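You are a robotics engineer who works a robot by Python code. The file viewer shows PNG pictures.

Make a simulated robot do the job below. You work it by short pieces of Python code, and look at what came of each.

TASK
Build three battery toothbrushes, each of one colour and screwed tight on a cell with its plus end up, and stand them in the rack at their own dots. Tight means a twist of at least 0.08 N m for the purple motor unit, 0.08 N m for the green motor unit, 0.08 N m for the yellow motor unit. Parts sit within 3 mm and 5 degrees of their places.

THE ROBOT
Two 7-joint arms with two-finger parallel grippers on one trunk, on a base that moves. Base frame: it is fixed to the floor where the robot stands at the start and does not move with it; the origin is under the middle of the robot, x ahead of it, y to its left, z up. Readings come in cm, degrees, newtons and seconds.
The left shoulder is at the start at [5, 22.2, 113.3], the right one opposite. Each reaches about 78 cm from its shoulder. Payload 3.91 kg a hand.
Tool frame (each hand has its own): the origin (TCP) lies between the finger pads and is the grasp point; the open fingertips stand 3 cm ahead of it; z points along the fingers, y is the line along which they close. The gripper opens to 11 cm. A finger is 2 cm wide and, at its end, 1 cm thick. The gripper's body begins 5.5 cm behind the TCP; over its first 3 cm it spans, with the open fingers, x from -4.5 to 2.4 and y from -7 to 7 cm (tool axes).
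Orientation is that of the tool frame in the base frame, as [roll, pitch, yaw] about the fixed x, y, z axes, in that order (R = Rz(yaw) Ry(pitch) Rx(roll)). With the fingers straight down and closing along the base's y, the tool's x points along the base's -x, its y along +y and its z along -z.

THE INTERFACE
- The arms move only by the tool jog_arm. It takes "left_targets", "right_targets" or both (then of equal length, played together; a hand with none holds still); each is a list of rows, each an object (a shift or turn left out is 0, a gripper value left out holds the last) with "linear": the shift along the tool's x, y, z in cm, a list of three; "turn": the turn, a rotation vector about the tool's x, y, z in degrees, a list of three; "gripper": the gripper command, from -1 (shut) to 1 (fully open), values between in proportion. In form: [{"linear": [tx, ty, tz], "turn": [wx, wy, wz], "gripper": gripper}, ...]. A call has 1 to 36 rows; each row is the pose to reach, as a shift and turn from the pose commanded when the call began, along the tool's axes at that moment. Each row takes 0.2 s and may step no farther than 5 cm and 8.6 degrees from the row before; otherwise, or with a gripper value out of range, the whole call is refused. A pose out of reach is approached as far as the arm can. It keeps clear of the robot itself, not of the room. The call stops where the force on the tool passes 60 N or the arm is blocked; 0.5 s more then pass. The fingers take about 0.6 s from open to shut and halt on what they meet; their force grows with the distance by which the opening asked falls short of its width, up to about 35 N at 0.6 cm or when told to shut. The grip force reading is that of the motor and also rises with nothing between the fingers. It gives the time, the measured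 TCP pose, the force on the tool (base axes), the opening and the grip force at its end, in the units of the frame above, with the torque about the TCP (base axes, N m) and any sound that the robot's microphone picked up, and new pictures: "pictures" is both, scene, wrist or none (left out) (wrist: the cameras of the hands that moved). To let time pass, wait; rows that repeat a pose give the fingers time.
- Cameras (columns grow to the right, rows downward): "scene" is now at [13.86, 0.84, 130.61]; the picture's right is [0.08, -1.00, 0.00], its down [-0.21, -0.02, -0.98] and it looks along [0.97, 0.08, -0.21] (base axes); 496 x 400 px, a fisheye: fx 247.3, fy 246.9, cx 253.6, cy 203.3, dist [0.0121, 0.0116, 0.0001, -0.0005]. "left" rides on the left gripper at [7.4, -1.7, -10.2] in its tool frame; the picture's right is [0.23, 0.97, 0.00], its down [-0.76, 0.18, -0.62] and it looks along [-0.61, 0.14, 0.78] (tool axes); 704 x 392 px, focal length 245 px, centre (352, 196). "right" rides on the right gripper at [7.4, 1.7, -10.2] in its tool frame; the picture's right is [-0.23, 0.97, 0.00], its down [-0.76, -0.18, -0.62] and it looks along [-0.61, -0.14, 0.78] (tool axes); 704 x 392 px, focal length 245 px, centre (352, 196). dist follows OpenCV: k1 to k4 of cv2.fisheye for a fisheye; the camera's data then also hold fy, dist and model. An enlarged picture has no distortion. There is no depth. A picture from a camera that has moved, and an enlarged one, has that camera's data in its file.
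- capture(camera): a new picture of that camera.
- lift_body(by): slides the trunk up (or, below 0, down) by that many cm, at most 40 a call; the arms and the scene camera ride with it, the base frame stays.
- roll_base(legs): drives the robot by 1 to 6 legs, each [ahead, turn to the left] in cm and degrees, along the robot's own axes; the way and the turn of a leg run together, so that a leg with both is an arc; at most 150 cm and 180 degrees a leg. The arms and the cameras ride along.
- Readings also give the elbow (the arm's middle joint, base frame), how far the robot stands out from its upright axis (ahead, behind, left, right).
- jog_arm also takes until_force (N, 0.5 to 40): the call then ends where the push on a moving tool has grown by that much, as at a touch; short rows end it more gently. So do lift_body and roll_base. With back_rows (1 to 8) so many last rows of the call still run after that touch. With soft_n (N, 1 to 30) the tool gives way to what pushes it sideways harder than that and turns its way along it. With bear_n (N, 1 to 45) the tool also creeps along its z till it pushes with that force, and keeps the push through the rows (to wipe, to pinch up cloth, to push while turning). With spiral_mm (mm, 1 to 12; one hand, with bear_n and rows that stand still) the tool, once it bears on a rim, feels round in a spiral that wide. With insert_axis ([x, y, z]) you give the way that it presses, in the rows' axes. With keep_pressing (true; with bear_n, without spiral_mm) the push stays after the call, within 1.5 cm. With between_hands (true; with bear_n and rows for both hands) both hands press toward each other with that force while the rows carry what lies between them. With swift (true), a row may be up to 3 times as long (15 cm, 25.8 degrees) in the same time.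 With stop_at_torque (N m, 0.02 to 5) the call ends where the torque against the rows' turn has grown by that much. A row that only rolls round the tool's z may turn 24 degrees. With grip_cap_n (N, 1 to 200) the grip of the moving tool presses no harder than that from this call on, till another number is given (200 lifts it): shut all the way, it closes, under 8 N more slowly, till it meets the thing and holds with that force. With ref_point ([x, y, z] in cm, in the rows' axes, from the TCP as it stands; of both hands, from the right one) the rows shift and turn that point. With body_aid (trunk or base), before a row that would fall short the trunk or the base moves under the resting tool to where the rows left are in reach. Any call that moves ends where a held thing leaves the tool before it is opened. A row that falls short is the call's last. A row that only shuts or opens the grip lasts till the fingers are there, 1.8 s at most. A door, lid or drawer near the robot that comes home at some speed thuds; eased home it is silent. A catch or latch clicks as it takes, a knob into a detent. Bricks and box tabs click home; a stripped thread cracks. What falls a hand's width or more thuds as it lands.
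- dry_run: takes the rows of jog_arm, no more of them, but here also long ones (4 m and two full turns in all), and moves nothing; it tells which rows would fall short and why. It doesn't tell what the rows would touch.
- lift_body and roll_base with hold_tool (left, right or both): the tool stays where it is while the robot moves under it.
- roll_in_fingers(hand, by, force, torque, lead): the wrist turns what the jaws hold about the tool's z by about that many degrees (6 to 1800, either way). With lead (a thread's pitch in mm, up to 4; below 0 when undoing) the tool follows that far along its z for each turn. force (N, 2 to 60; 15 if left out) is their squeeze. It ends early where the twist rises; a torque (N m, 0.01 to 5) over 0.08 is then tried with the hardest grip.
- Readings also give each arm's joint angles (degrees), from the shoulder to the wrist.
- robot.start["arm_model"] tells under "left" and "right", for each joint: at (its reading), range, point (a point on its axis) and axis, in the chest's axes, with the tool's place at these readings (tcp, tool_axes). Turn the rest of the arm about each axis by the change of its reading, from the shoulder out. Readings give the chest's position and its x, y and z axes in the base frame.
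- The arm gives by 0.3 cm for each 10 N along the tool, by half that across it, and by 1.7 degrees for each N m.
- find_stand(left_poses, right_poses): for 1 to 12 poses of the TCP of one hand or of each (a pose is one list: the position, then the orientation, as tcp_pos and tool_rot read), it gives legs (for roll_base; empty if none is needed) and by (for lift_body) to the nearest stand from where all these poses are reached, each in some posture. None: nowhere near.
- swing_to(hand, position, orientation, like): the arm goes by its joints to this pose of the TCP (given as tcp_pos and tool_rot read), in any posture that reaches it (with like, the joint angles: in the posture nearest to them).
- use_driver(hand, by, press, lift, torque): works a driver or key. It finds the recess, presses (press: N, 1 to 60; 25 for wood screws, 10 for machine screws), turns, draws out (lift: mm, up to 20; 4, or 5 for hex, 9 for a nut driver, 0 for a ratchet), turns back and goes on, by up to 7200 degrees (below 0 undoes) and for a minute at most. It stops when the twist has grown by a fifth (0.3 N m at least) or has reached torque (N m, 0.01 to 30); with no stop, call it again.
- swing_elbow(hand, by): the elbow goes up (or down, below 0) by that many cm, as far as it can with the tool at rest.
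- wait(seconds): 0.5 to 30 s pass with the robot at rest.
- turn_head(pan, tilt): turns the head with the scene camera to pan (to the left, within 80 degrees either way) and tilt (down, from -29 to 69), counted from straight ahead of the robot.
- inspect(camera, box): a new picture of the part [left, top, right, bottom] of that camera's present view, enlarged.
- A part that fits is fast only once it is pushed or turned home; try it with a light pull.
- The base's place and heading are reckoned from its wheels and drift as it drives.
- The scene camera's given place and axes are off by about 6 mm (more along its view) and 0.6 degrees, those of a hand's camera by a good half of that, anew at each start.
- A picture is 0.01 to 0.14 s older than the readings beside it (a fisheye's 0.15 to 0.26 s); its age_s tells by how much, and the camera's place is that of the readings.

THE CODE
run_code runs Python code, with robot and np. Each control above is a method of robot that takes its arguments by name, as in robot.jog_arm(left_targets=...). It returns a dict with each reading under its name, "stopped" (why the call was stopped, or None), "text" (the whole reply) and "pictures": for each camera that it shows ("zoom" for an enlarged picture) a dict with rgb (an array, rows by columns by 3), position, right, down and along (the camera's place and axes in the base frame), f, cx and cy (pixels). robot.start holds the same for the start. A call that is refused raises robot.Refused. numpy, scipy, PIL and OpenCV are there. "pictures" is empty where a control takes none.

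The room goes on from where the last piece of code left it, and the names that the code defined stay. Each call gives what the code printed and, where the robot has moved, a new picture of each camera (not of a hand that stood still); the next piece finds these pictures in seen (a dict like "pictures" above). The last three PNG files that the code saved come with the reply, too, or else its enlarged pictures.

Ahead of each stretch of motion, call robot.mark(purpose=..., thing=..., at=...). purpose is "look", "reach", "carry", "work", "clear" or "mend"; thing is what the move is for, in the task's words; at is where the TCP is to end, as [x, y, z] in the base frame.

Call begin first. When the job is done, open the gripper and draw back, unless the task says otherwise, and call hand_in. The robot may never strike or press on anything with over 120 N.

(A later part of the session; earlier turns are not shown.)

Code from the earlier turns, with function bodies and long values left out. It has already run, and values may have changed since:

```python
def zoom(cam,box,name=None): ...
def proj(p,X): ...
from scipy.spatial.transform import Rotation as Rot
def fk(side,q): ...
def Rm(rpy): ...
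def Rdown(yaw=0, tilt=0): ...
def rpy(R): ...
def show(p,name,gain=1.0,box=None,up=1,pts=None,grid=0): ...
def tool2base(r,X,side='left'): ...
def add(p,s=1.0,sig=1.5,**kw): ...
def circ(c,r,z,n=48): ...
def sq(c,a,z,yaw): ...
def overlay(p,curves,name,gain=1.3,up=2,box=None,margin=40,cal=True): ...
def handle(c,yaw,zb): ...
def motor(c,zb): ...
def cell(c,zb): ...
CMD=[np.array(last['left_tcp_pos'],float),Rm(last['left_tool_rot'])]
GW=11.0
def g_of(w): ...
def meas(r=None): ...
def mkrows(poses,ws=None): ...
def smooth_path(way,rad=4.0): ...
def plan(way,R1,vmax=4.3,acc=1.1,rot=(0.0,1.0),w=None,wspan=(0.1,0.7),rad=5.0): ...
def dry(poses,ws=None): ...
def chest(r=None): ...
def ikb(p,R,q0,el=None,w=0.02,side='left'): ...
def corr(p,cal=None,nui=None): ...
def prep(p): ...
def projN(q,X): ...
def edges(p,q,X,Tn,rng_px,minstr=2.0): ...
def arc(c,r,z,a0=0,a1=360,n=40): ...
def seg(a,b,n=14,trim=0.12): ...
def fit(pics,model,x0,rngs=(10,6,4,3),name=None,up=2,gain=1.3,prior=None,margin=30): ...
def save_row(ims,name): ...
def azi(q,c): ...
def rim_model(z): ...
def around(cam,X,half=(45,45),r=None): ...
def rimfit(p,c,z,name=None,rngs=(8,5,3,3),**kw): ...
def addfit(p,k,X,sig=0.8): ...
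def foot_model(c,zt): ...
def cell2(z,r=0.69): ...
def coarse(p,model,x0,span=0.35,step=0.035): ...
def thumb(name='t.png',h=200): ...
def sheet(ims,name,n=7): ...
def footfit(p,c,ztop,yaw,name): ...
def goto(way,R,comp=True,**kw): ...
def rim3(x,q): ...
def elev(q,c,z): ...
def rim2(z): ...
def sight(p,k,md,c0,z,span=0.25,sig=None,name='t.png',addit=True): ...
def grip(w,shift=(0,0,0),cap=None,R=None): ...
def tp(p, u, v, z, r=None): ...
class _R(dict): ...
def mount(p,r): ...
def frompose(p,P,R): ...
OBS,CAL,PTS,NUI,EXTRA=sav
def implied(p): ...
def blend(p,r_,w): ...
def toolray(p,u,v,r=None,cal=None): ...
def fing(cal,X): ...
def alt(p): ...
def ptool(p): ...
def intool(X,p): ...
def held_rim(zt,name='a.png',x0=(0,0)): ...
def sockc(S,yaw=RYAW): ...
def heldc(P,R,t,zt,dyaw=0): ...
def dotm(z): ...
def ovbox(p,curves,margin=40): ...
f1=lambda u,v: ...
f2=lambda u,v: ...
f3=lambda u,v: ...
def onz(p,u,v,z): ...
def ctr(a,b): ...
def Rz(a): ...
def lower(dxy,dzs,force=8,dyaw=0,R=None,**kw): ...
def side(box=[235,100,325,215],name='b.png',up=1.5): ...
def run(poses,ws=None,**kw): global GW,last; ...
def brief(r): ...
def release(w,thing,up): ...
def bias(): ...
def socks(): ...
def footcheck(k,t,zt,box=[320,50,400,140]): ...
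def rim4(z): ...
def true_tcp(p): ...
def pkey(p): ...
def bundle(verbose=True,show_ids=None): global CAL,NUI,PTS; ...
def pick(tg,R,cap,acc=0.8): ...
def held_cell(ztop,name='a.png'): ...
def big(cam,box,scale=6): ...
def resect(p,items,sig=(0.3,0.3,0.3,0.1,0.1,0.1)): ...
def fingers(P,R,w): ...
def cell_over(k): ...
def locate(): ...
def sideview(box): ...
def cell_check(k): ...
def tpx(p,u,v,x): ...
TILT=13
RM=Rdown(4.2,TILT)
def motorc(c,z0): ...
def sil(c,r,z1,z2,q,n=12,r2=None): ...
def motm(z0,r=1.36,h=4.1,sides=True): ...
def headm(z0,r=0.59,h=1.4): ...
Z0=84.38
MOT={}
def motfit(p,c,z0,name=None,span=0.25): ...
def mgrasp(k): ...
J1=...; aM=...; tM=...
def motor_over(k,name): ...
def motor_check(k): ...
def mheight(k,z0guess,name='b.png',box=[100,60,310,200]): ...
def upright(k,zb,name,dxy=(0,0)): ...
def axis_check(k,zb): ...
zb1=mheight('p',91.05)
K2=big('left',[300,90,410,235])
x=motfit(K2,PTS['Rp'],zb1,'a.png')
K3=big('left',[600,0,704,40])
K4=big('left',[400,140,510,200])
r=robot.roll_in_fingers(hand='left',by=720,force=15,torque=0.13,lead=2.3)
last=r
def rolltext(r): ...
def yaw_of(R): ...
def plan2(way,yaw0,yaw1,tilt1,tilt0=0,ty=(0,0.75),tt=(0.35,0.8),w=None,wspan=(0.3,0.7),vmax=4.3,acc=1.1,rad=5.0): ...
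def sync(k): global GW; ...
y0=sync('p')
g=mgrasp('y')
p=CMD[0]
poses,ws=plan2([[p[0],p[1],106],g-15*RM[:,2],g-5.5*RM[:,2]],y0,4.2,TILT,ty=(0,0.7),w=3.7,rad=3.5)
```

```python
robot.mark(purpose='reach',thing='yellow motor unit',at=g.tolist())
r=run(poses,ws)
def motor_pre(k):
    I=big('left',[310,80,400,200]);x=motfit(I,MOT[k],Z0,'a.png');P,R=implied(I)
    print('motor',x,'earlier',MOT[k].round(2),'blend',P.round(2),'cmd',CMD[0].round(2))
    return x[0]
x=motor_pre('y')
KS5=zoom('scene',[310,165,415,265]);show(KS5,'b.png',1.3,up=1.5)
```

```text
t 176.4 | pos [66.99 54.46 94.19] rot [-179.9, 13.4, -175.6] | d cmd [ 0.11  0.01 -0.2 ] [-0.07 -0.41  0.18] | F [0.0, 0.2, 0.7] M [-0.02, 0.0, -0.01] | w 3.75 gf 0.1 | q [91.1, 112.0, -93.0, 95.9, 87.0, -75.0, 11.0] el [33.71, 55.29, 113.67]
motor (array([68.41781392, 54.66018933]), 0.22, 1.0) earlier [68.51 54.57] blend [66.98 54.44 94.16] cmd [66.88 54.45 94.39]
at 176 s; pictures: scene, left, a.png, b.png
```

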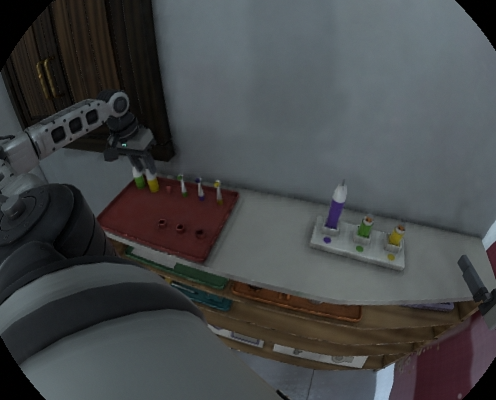

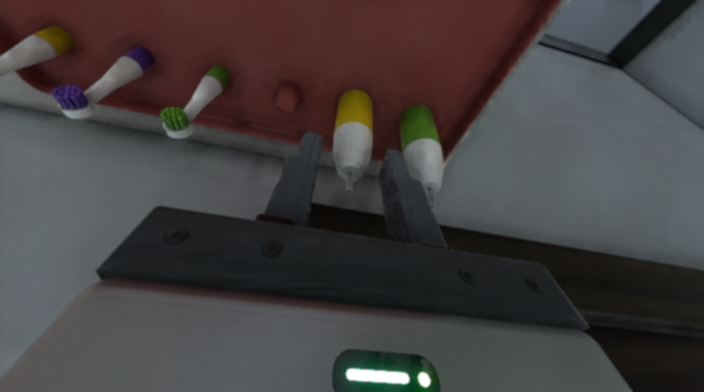

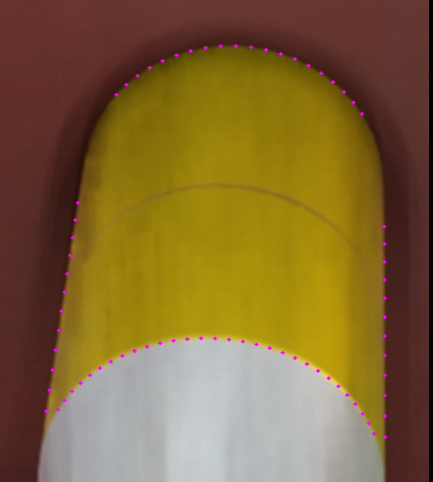

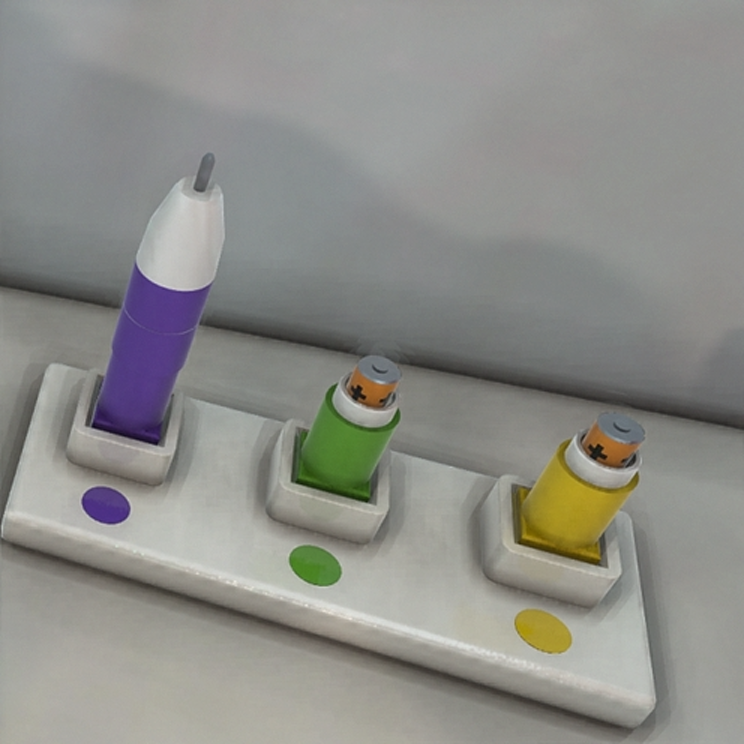

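```python
def resync(f=0.7):
    p,R=meas();CMD[0]=CMD[0]+[0,0,f*(p[2]-CMD[0][2])]
    CMD[1]=Rot.from_rotvec(f*Rot.from_matrix(R@CMD[1].T).as_rotvec()).as_matrix()@CMD[1]
def motor_pick(k,x):
    global J1,tM,aM
    P=implied(big('left',[310,80,400,130]))[0]
    g=np.array([x[0],x[1],Z0+2.9])-1.8*RM[:,2];g[:2]+=CMD[0][:2]-P[:2]
    poses,_=plan([g],RM,acc=0.7)
    r=run(poses,None,until_force=6)
    if r['stopped'] is None:
        r=run([(CMD[0].copy(),CMD[1].copy())],[0],grip_cap_n=25)
        J1=big('left',[300,110,410,240]);xx=motfit(J1,x,Z0,'c.png',0.3);print(xx)
        tM=intool([xx[0][0],xx[0][1],Z0],J1);aM=implied(J1)[1].T@np.array([0,0,1.]);print('bottom in tool',tM,'axis',aM.round(4))
    return r
def motor_over(k,name,ztr=101.5):
    T=PTS['R'+k];Rr=Rdown(0,TILT);Rtrue=Rz(-4.2)@implied(J1)[1]
    tg=np.array([T[0],T[1],93.4])-Rtrue@tM
    robot.mark(purpose='carry',thing=name,at=[tg[0],tg[1],tg[2]-2.0])
    p=CMD[0];up=p+[0,0,4.5];hi=np.array([p[0]-2.8,p[1]-0.2,ztr])
    way=[up,hi]+([[64.0,6,ztr]] if k!='p' else [])+[[tg[0],tg[1],ztr],tg]
    return way,Rr
resync()
r=motor_pick('y',x)
way,Rr=motor_over('y','yellow motor unit',ztr=102)
poses,_=plan(way,Rr,rot=(0.25,0.8))
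for P_,R_ in poses: print(P_.round(1))
```

```text
t 179.0 | pos [68.08 54.7  89.09] rot [-179.8, 13.3, -175.6] | d cmd [0.17 0.06 0.06] [-0.17 -0.31  0.15] | F [-0.1, -0.2, -0.1] M [0.05, -0.01, -0.01] | w 3.75 gf 0.0 | q [88.6, 108.6, -101.0, 92.0, 87.6, -64.5, 10.9] el [35.52, 55.13, 113.48]
t 180.2 | pos [68.07 54.7  89.08] rot [-179.8, 13.3, -175.6] | d cmd [0.16 0.06 0.05] [-0.17 -0.31  0.15] | F [-0.9, 0.2, -0.2] M [0.02, 0.0, -0.01] | w 2.66 gf 21.0 | q [88.6, 108.6, -101.0, 91.9, 87.6, -64.5, 10.8] el [35.52, 55.13, 113.48]
(array([68.4702931 , 54.69219539]), 0.28, 0.96)
bottom in tool [0.703 0.002 4.648] axis [-0.2301 -0.0029 -0.9732]
[67.9 54.6 89.8]
[67.9 54.6 91.7]
[67.4 54.6 94.6]
[66.3 54.5 98.4]
[ 65.2  52.1 101.6]
[ 65.   47.9 102. ]
[ 64.9  43.7 102. ]
[ 64.8  39.4 102. ]
[ 64.7  35.1 102. ]
[ 64.6  30.9 102. ]
[ 64.5  26.6 102. ]
[ 64.4  22.4 102. ]
[ 64.3  18.1 102. ]
[ 64.2  13.8 102. ]
[ 64.1   9.6 102. ]
[ 64.6   5.3 102. ]
[ 65.7   1.2 102. ]
[ 67.1  -2.8 102. ]
[ 68.4  -6.5 101.8]
[ 69.1  -8.8 100.5]
[69.2 -9.  98.7]
[69.2 -9.  98.1]
at 180 s; pictures: scene, left, c.png
```

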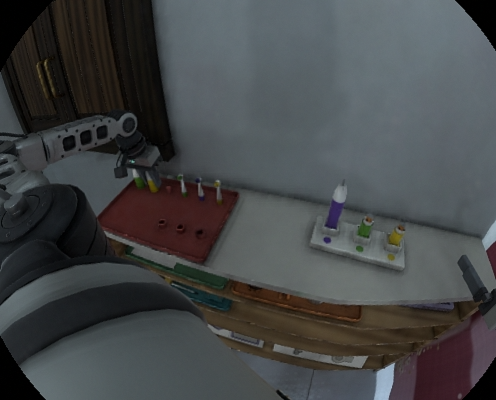

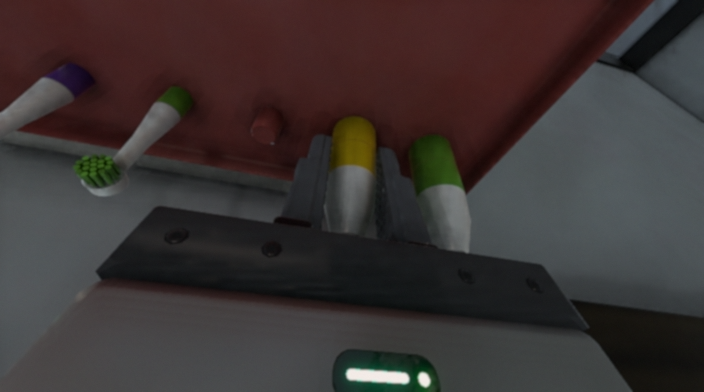

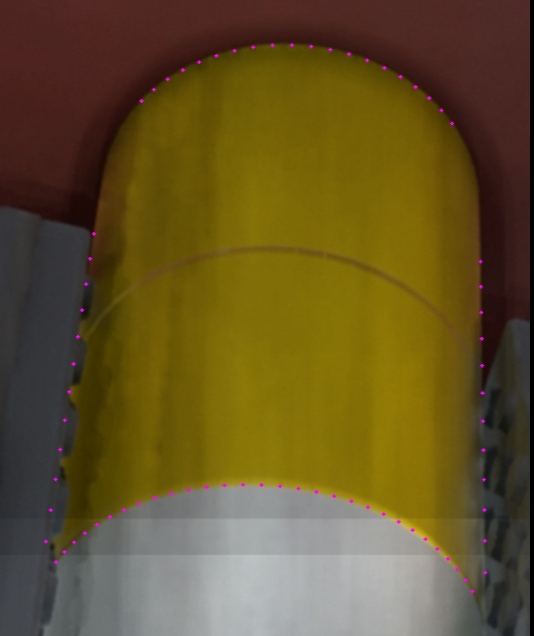

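```python
I4=big('left',[0,55,200,200])
robot.mark(purpose='carry',thing='yellow motor unit',at=[way[-1][0],way[-1][1],way[-1][2]-2.0])
r=run(poses)
def locate():
    p0=robot.capture(camera='left')['pictures']['left'];ks=[k for k in 'ygp' if proj(p0,PTS['d'+k])[1]>8];U=np.array([proj(p0,PTS['d'+k]) for k in ks])
    Hh=big('left',[max(0,int(U[:,0].min()-24)),max(0,int(U[:,1].min()-22)),int(U[:,0].max()+24),int(U[:,1].max()+22)])
    ob=resect(Hh,[('d'+k,dotm) for k in ks],sig=(.15,.15,.15,.08,.08,.08))
    Pt,Rt=true_tcp(Hh);print('true',Pt.round(2),'blend',implied(Hh)[0].round(2),'cmd',CMD[0].round(2))
    return Pt,Rt,ob
d,Pt,Rt,H1,HR=motor_check('y')
```

```text
t 184.9 | pos [69.11 -8.88 98.17] rot [-179.9, 13.0, 179.9] | d cmd [-0.09  0.07  0.08] [-0.1   0.   -0.12] | F [0.2, -0.6, -0.7] M [0.04, 0.01, -0.02] | w 2.66 gf 21.1 | q [90.2, 14.7, -86.4, 77.9, 76.5, -92.4, 84.8] el [60.8, 19.5, 114.69]
left resect [-0.07 -0.04  0.02  0.    0.01 -0.03] res [-0.1  0.2  0.  -0.   0.  -0.2]
true [69.13 -8.98 98.16] blend [69.12 -8.91 98.2 ] cmd [69.2  -8.95 98.09]
right resect [ 0.    0.01  0.01 -0.01  0.01  0.  ] res [-0.1  0.1  0.1 -0.1]
shift [ 0.093  0.02  -1.965] axis [ 0.0054 -0.001   1.    ]
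at 185 s; pictures: scene, left, a.png, b.png
```

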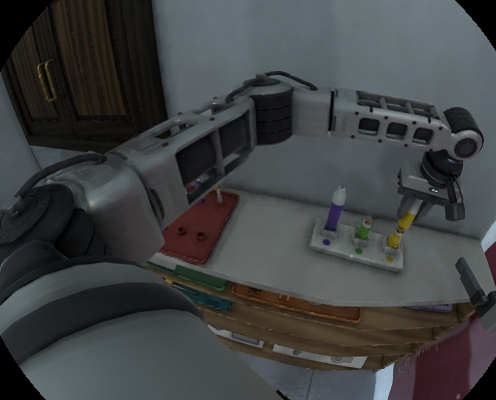

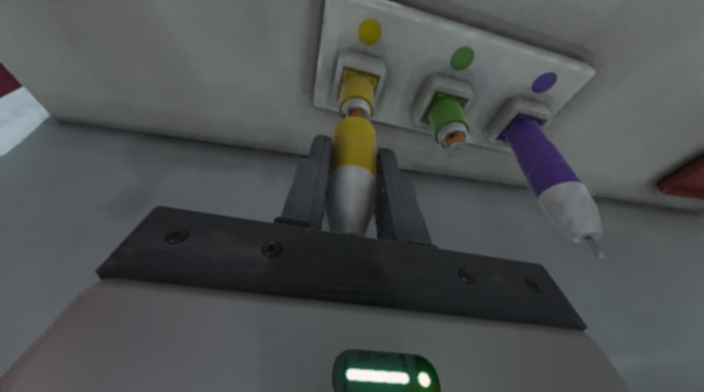

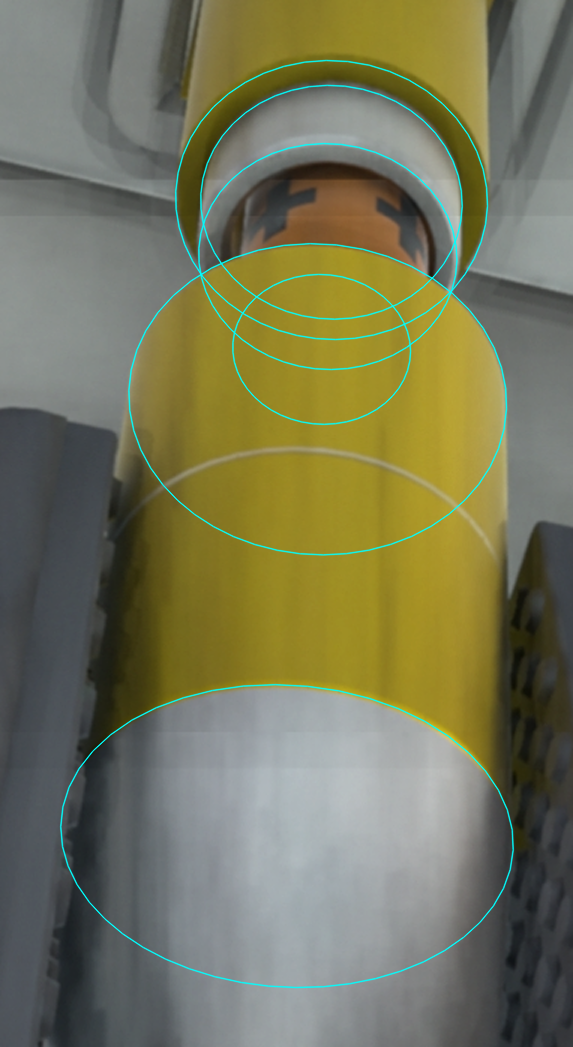

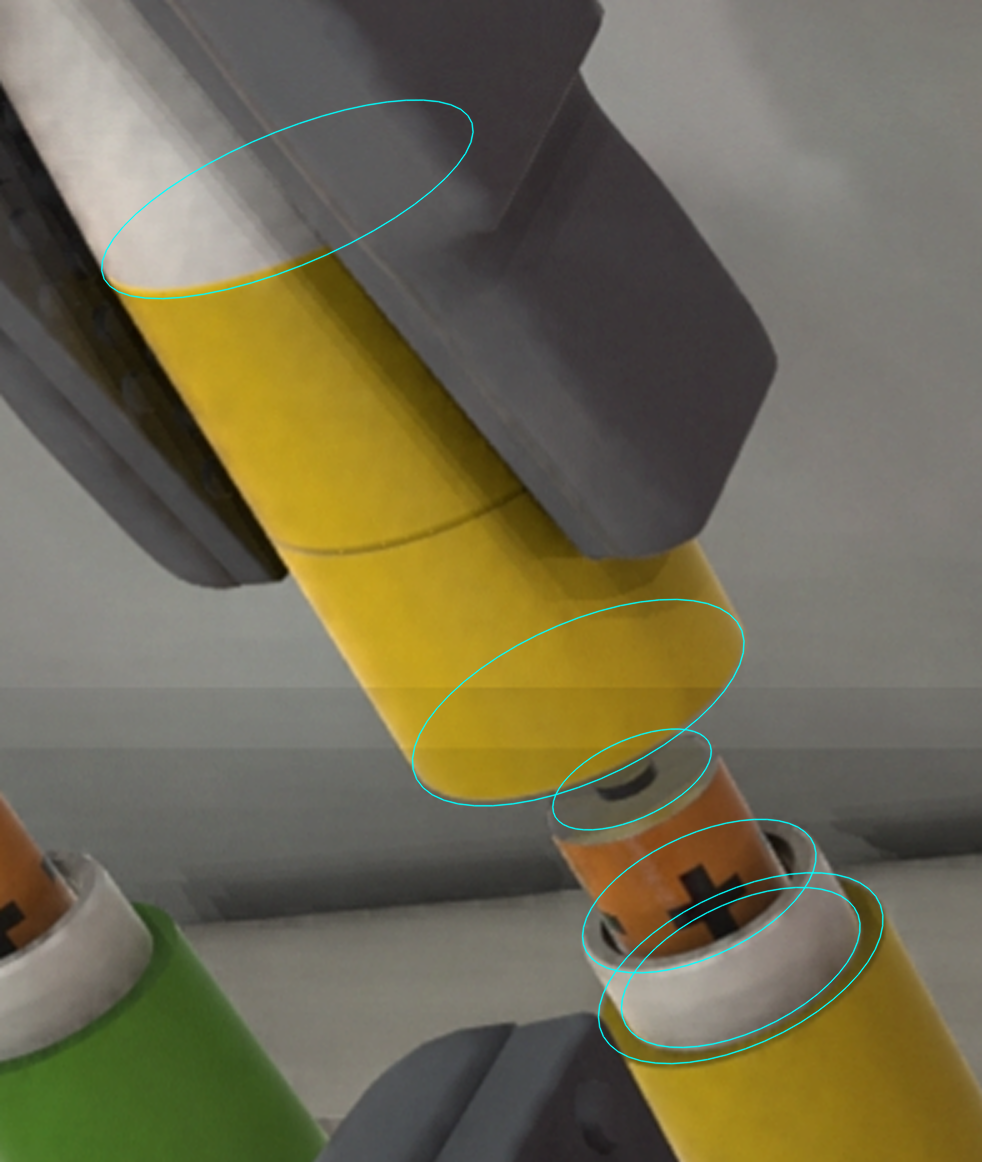

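```python
z_before=r['left_tcp_pos'][2]
r=lower((0.07,0.02),[0.4,0.8,1.2,1.6,1.85,2.05,2.2,2.35,2.5,2.65,2.8],4)
zb=mheight('y',91.27,box=[200,80,310,200])
if zb<91.36:
    r=upright('y',zb,'yellow motor unit')
    zb=mheight('y',zb,box=[200,80,310,200])
    off,Pt=axis_check('y',zb)
```

```text
t 187.4 | pos [69.22 -9.04 96.05] rot [-179.9, 13.0, 179.9] | d cmd [-0.05 -0.11  0.  ] [-0.1   0.   -0.12] | F [-0.2, -0.4, -0.1] M [0.01, 0.0, -0.03] | w 2.66 gf 20.8 | q [87.9, 14.6, -87.2, 77.8, 74.6, -90.6, 85.2] el [60.71, 19.59, 113.65]
   >> stopped in row 10 (left hand): the force on the tool changed by as much as was asked; the commanded pose now lies on the row's line, as far along as the tool got
right resect [ 0.    0.01  0.01 -0.01  0.02 -0.  ] res [-0.2  0.1  0.3 -0. ]
bottom edge (array([91.23618644]), 0.13, 1.0) shoulder 90.75
t 189.0 | pos [69.54 -9.05 95.94] rot [180.0, 0.0, 179.9] | d cmd [-0.05 -0.08 -0.05] [ 0.   0.  -0.1] | F [-0.3, 0.2, 0.0] M [0.03, 0.0, 0.0] | w 3.55 gf 0.1 | q [86.2, 12.0, -82.8, 65.4, 84.1, -94.3, 75.2] el [60.13, 18.26, 113.09]
right resect [-0.    0.01  0.01 -0.01  0.02 -0.  ] res [-0.2  0.   0.2  0. ]
bottom edge (array([91.21536827]), 0.26, 0.96) shoulder 90.75
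left resect [ 0.06  0.01  0.19 -0.01 -0.01  0.01] res [ 0.2 -0.1 -0.1  0.1 -0.1 -0. ]
true [69.62 -8.97 95.77] blend [69.51 -9.06 95.91] cmd [69.59 -8.97 95.99]
motor axis (array([69.62326021, -8.96375315]), 0.25, 0.92) tcp [69.62 -8.97 95.77] offset [-0.002  0.01 ]
at 189 s; pictures: scene, left, b.png, a.png
```

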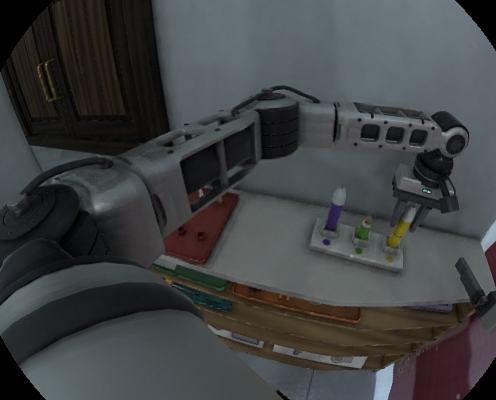

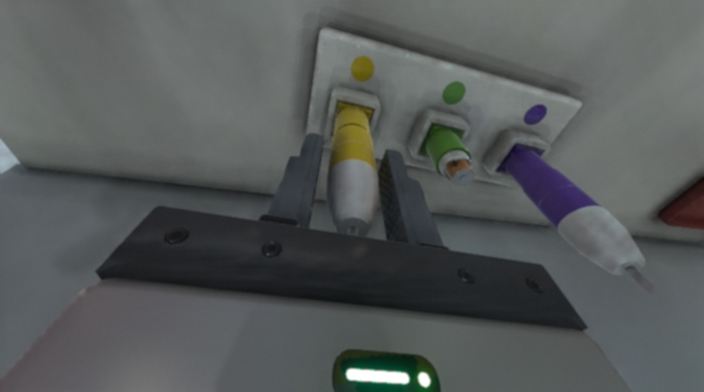

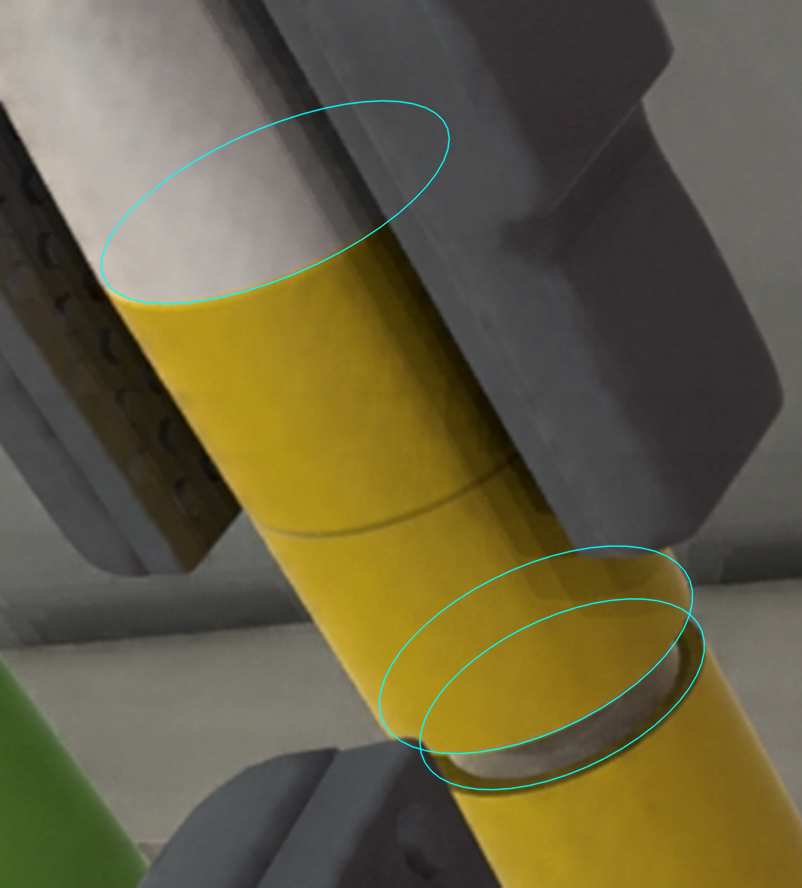

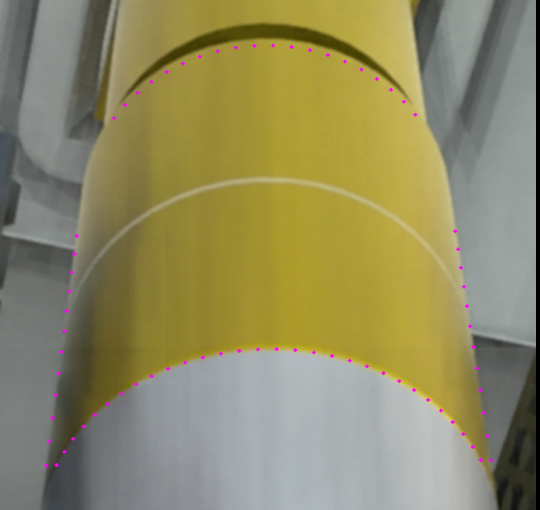

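```python
robot.mark(purpose='work',thing='yellow motor unit',at=(CMD[0]-[0,0,0.5]).tolist())
r=robot.roll_in_fingers(hand='left',by=1080,force=15,torque=0.13,lead=2.2);last=r
rolltext(r)
zb2=mheight('y',90.76,box=[200,80,310,200])
```

```text
clock: 243.4
left_tcp_pos: [69.68, -8.91, 95.64]
left_tool_rot: [-180.0, -0.1, 52.0]
left_ft_force: [0.2, -0.4, 0.1]
left_mean force: [0.01, -0.07, -0.06]
left_moment: [-0.02, 0.02, -0.01]
left_gripper_width: 4.13
left_grip_force: 0.1
left_joint angles: [70.6, 6.2, -54.4, 65.4, 56.6, -109.5, -58.5]
left_elbow: [58.44, 16.4, 105.98]
fingers rolled: 891.0
strokes: 7
stopped: the twist at the wrist rose to the torque asked for
right resect [-0.    0.01  0.01 -0.01  0.01 -0.  ] res [-0.2  0.1  0.2 -0. ]
bottom edge (array([90.72851934]), 0.13, 0.95) shoulder 90.75
at 243 s; pictures: scene, left, b.png
```

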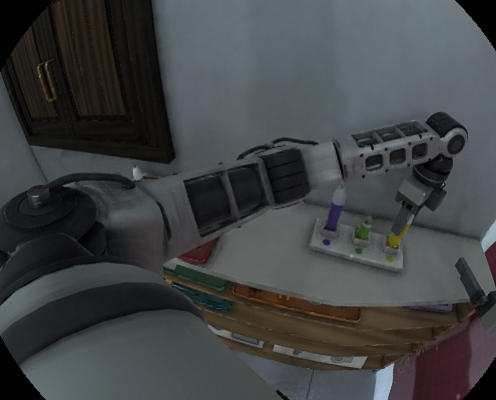

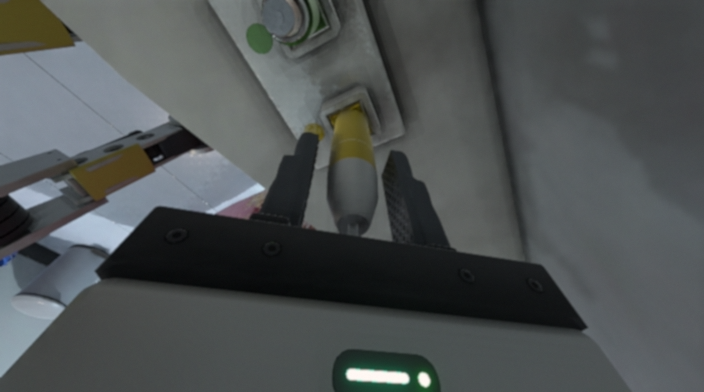

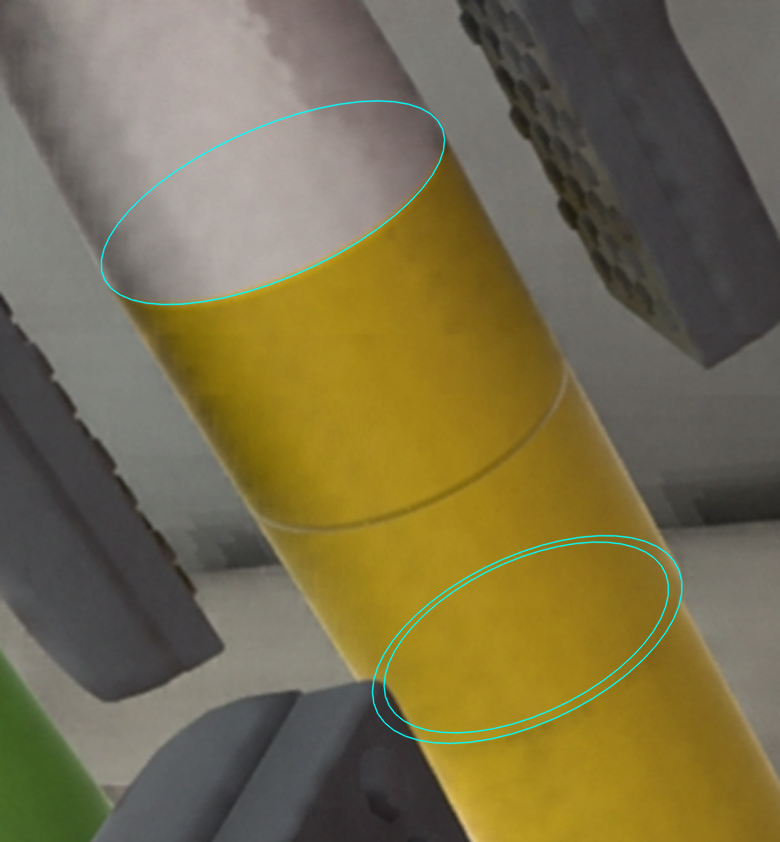

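```python
y0=sync('y');CMD[0][2]-=0.1
g=mgrasp('g');p=CMD[0]
poses,ws=plan2([[p[0],p[1],106],g-15*RM[:,2],g-5.5*RM[:,2]],y0,4.2,TILT,ty=(0,0.62),w=3.7,rad=3.5)
print(len(poses),[(P_.round(0).tolist(),round(yaw_of(R_))) for P_,R_ in poses[::3]])
t=robot.dry_run(left_targets=mkrows(poses,ws))['text'];print(t)
if t.startswith('every row'):
    robot.mark(purpose='reach',thing='green motor unit',at=g.tolist())
    r=run(poses,ws);x=motor_pre('g')
```

```text
26 [([70.0, -9.0, 96.0], -120), ([70.0, -9.0, 104.0], -95), ([69.0, 2.0, 106.0], -71), ([68.0, 14.0, 105.0], -46), ([67.0, 25.0, 105.0], -21), ([66.0, 36.0, 104.0], 3), ([65.0, 48.0, 104.0], 4), ([65.0, 59.0, 102.0], 4), ([66.0, 60.0, 95.0], 4)]
every row is in reach
t 249.0 | pos [66.32 59.58 94.28] rot [-179.9, 13.2, -175.4] | d cmd [-0.19 -0.03 -0.11] [-0.08 -0.21  0.38] | F [0.1, -0.1, 0.2] M [-0.02, -0.03, 0.0] | w 3.7 gf 0.1 | q [92.7, 112.8, -94.2, 86.5, 88.9, -75.2, 0.8] el [33.46, 55.38, 113.59]
motor (array([68.09869756, 59.71704891]), 0.38, 1.0) earlier [68.14 59.73] blend [66.29 59.54 94.29] cmd [66.51 59.61 94.39]
at 249 s; pictures: scene, left, a.png
```

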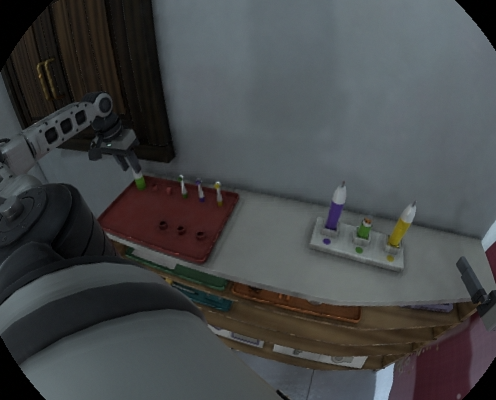

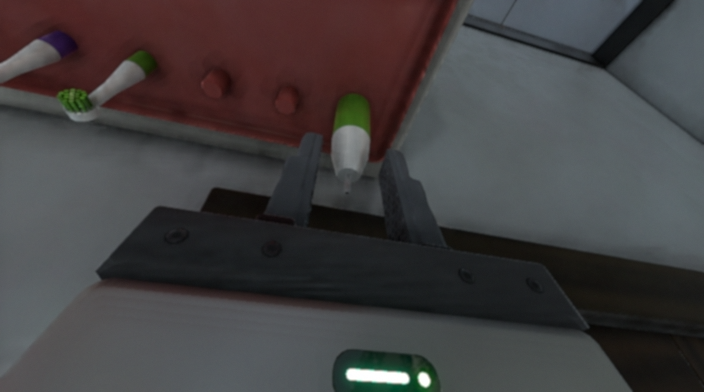

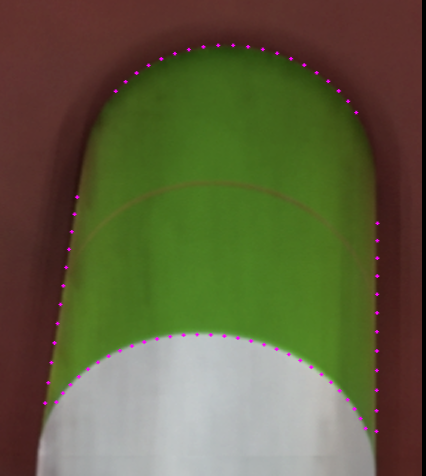

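```python
resync()
r=motor_pick('g',x)
if r['stopped'] is None and 2.5<r['left_gripper_width']<2.8:
    way,Rr=motor_over('g','green motor unit',ztr=102)
    way[2]=[64.0,2.5,102]
    poses,_=plan(way,Rr,rot=(0.25,0.8))
    print([P_.round(1).tolist() for P_,R_ in poses[-8:]])
    r=run(poses)
    d,Pt,Rt,H1,HR=motor_check('g')
```

```text
t 251.7 | pos [67.72 59.66 89.1 ] rot [-179.9, 13.0, -175.9] | d cmd [-0.19 -0.09  0.07] [-0.1  -0.01 -0.12] | F [0.0, 0.1, -0.1] M [0.01, -0.04, 0.01] | w 3.7 gf 0.0 | q [93.2, 108.7, -104.6, 81.6, 90.9, -65.4, -0.6] el [35.49, 55.18, 113.04]
t 252.8 | pos [67.72 59.66 89.08] rot [-179.9, 13.0, -175.9] | d cmd [-0.19 -0.09  0.05] [-0.1  -0.01 -0.12] | F [0.9, -0.1, -0.3] M [-0.03, -0.03, 0.02] | w 2.65 gf 20.6 | q [93.2, 108.7, -104.6, 81.6, 90.9, -65.4, -0.6] el [35.49, 55.18, 113.04]
(array([68.0993807 , 59.74718594]), 0.33, 0.96)
bottom in tool [ 0.661 -0.002  4.672] axis [-0.2245 -0.0011 -0.9745]
[[64.3, 15.4, 102.0], [64.2, 11.1, 102.0], [64.1, 6.9, 102.0], [64.9, 2.8, 102.0], [67.4, -0.1, 101.9], [69.1, -1.4, 100.5], [69.2, -1.5, 98.7], [69.2, -1.5, 98.1]]
t 257.5 | pos [68.77 -1.59 98.18] rot [-180.0, 13.1, -179.8] | d cmd [-0.45 -0.13  0.08] [ 0.  -0.1  0.2] | F [0.0, 0.0, -0.8] M [-0.01, -0.02, 0.01] | w 2.65 gf 21.5 | q [90.7, 29.2, -87.9, 94.1, 77.7, -91.7, 87.2] el [61.18, 27.01, 115.2]
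left resect [ 0.04  0.07  0.01 -0.01  0.01  0.  ] res [ 0.  -0.1 -0.1  0.2  0.1 -0.1]
true [68.87 -1.51 98.17] blend [68.83 -1.57 98.12] cmd [69.22 -1.46 98.1 ]
right resect [ 0.    0.01  0.01 -0.01  0.01  0.  ] res [-0.1  0.1  0.1 -0. ]
shift [ 0.336  0.046 -1.959] axis [-0.0022 -0.0011  1.    ]
at 258 s; pictures: scene, left, c.png, a.png, b.png
```

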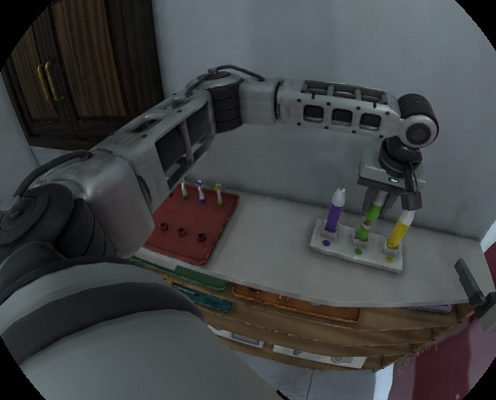

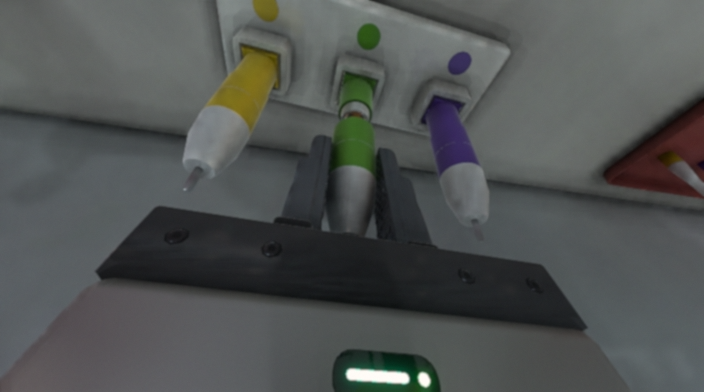

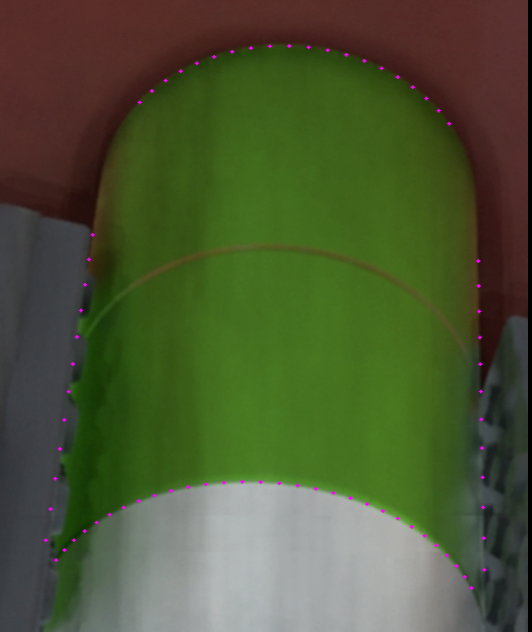

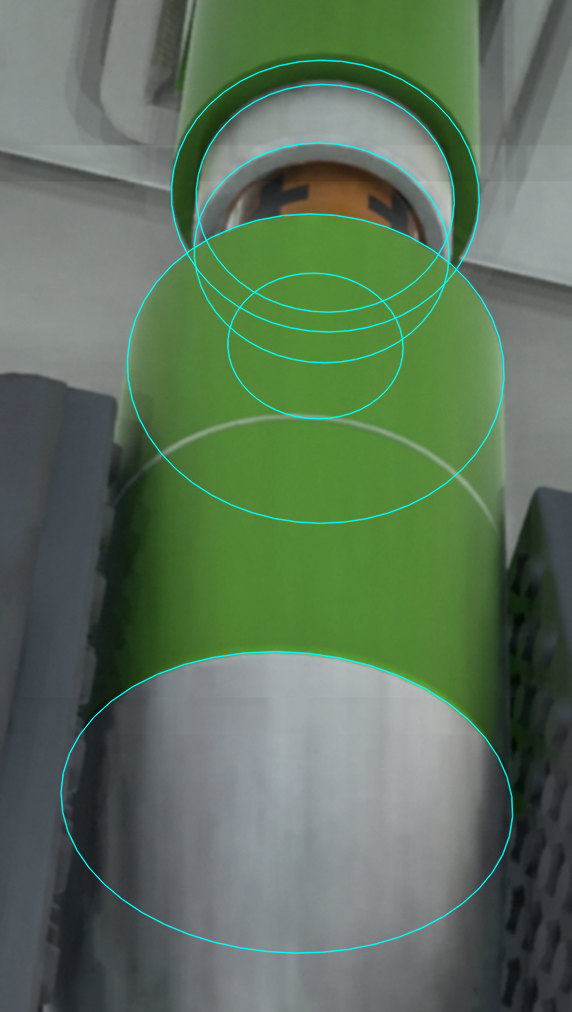

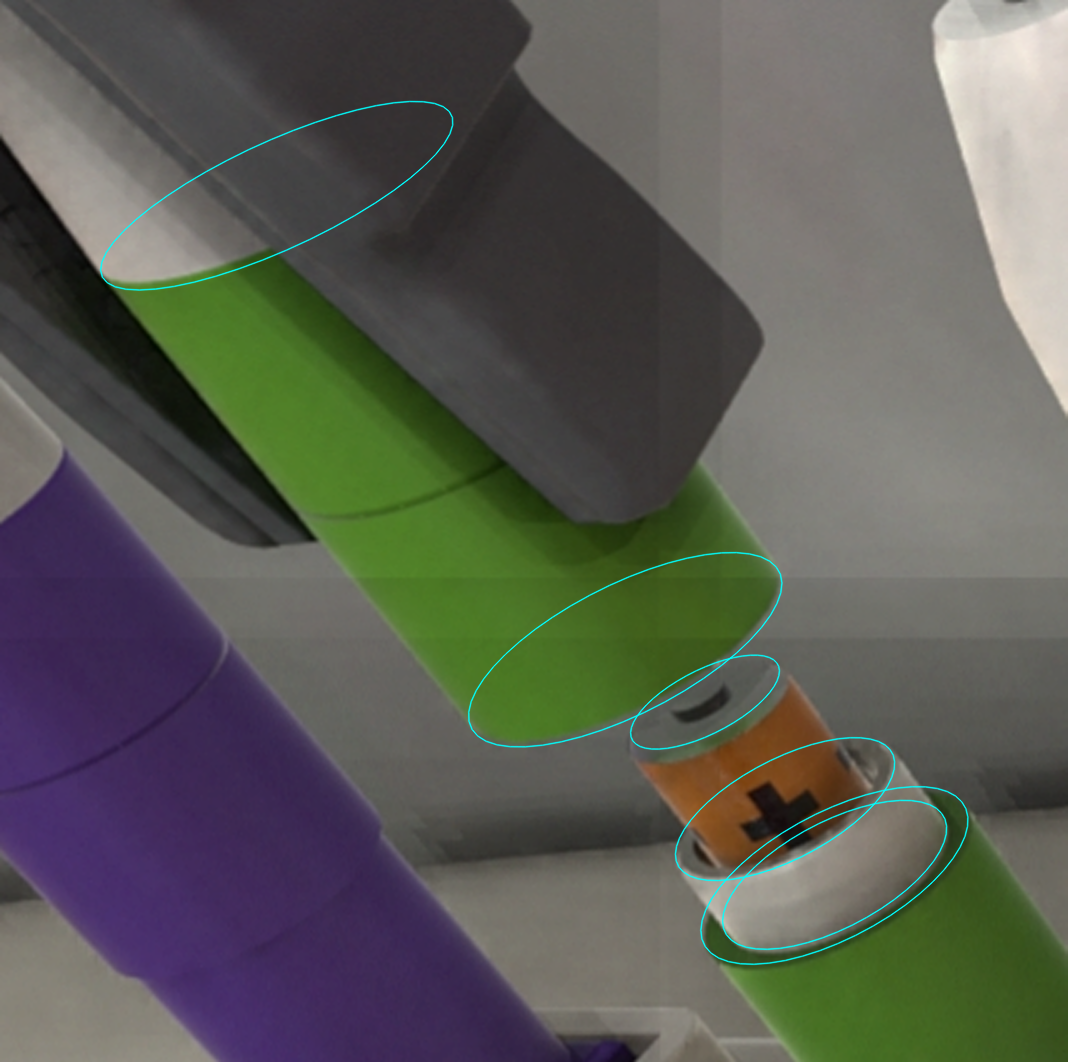

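```python
CMD[0][:2]=Pt[:2]+[0.01,0]
r=lower((0.325,0.045),[0.1,0.4,0.8,1.2,1.6,1.85,2.05,2.2,2.35,2.5,2.65,2.8],4)
zb=mheight('g',91.25,box=[150,80,280,200])
if zb<91.36:
    r=upright('g',zb+0.25,'green motor unit')
    zb=mheight('g',zb,box=[150,80,280,200])
    off,Pt=axis_check('g',zb)
```

```text
t 260.0 | pos [69.09 -1.46 96.03] rot [-179.9, 13.1, -179.8] | d cmd [-0.12  0.    0.  ] [-0.1  -0.1   0.18] | F [-0.6, 0.8, 0.9] M [-0.02, -0.04, 0.03] | w 2.65 gf 21.2 | q [88.4, 29.3, -88.8, 93.6, 75.6, -89.8, 86.9] el [61.33, 27.08, 114.5]
   >> stopped in row 10 (left hand): the force on the tool changed by as much as was asked; the commanded pose now lies on the row's line, as far along as the tool got
right resect [ 0.    0.01  0.01 -0.01  0.02 -0.  ] res [-0.3  0.1  0.3 -0. ]
bottom edge (array([91.24741935]), 0.0, 0.97) shoulder 90.75
t 261.6 | pos [69.7  -1.59 96.23] rot [-179.8, 0.2, -179.8] | d cmd [ 0.08 -0.13 -0.02] [-0.2 -0.2  0.2] | F [-0.2, 0.0, 0.2] M [-0.01, -0.01, -0.01] | w 3.56 gf 0.1 | q [86.9, 27.4, -84.9, 82.2, 86.7, -93.0, 77.1] el [61.19, 26.17, 113.72]
right resect [-0.01  0.01  0.01 -0.01  0.01 -0.  ] res [-0.2  0.   0.2  0. ]
bottom edge (array([91.24662415]), 0.24, 1.0) shoulder 90.75
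left resect [ 0.13 -0.02  0.07 -0.    0.    0.02] res [ 0.2  0.  -0.1 -0.3  0.   0.3]
true [69.72 -1.41 96.11] blend [69.73 -1.55 96.18] cmd [69.62 -1.46 96.25]
motor axis (array([69.63083504, -1.45371475]), 0.27, 0.96) tcp [69.72 -1.41 96.11] offset [-0.092 -0.041]
at 262 s; pictures: scene, left, b.png, a.png
```

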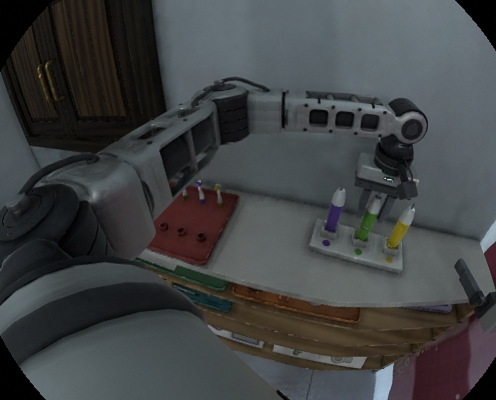

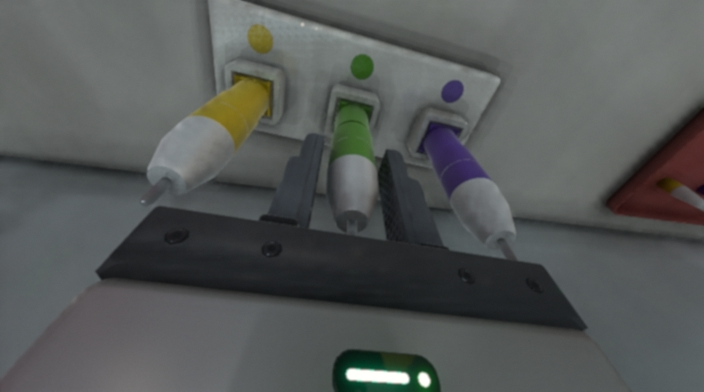

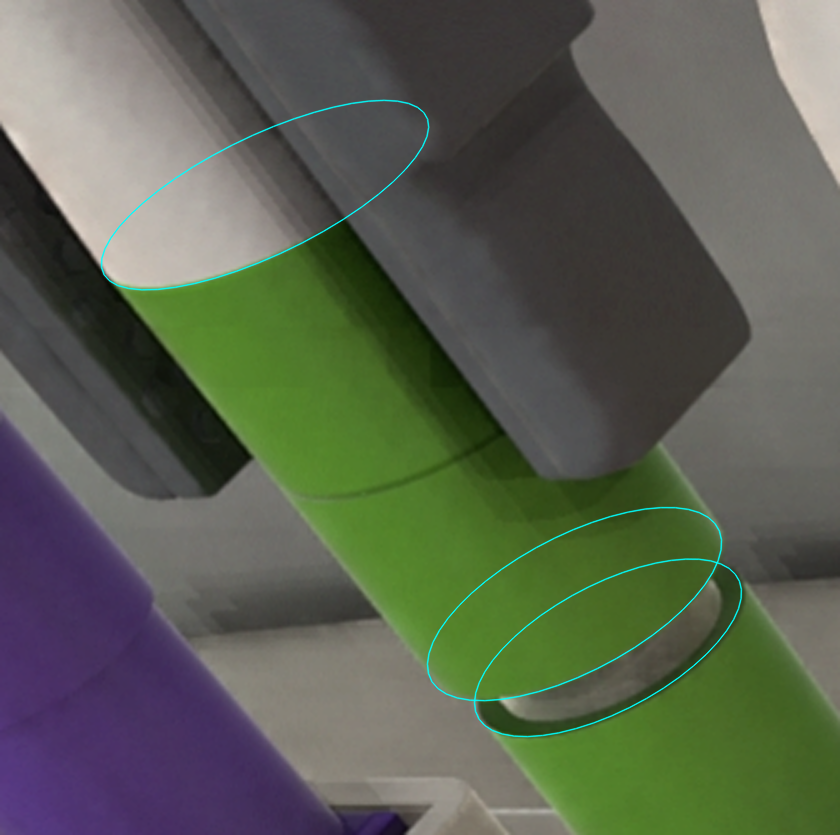

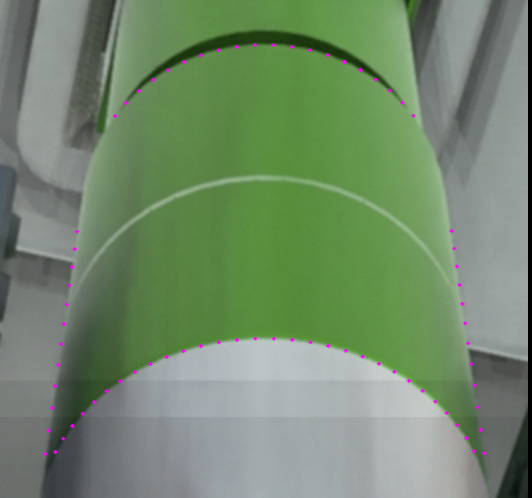

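```python
robot.mark(purpose='work',thing='green motor unit',at=(CMD[0]-[0,0,0.5]).tolist())
r=run([(CMD[0]+[-0.08,-0.04,0],CMD[1].copy())])
r=robot.roll_in_fingers(hand='left',by=1080,force=15,torque=0.13,lead=2.2);last=r
rolltext(r)
zb2=mheight('g',90.76,box=[150,80,280,200])
```

```text
t 262.0 | pos [69.64 -1.57 96.2 ] rot [-179.8, 0.3, -179.8] | d cmd [ 0.1  -0.07 -0.05] [-0.2 -0.3  0.2] | F [0.2, -0.5, -0.9] M [-0.04, -0.02, 0.03] | w 3.56 gf 0.0 | q [86.9, 27.3, -85.0, 82.4, 86.6, -93.0, 77.4] el [61.25, 26.17, 113.43]
clock: 317.8
left_tcp_pos: [69.59, -1.48, 95.74]
left_tool_rot: [-179.6, 0.0, 49.9]
left_ft_force: [-0.2, 0.4, -0.6]
left_mean force: [-0.09, -0.03, 0.22]
left_moment: [0.04, 0.02, 0.01]
left_gripper_width: 4.13
left_grip_force: 0.1
left_joint angles: [68.7, 21.3, -57.1, 81.5, 65.6, -110.2, -57.6]
left_elbow: [59.68, 23.84, 105.65]
fingers rolled: 907.0
strokes: 7
stopped: the twist at the wrist rose to the torque asked for
right resect [-0.    0.01  0.01 -0.01  0.01 -0.  ] res [-0.2  0.1  0.2 -0. ]
bottom edge (array([90.73568729]), 0.56, 1.0) shoulder 90.75
at 318 s; pictures: scene, left, b.png
```

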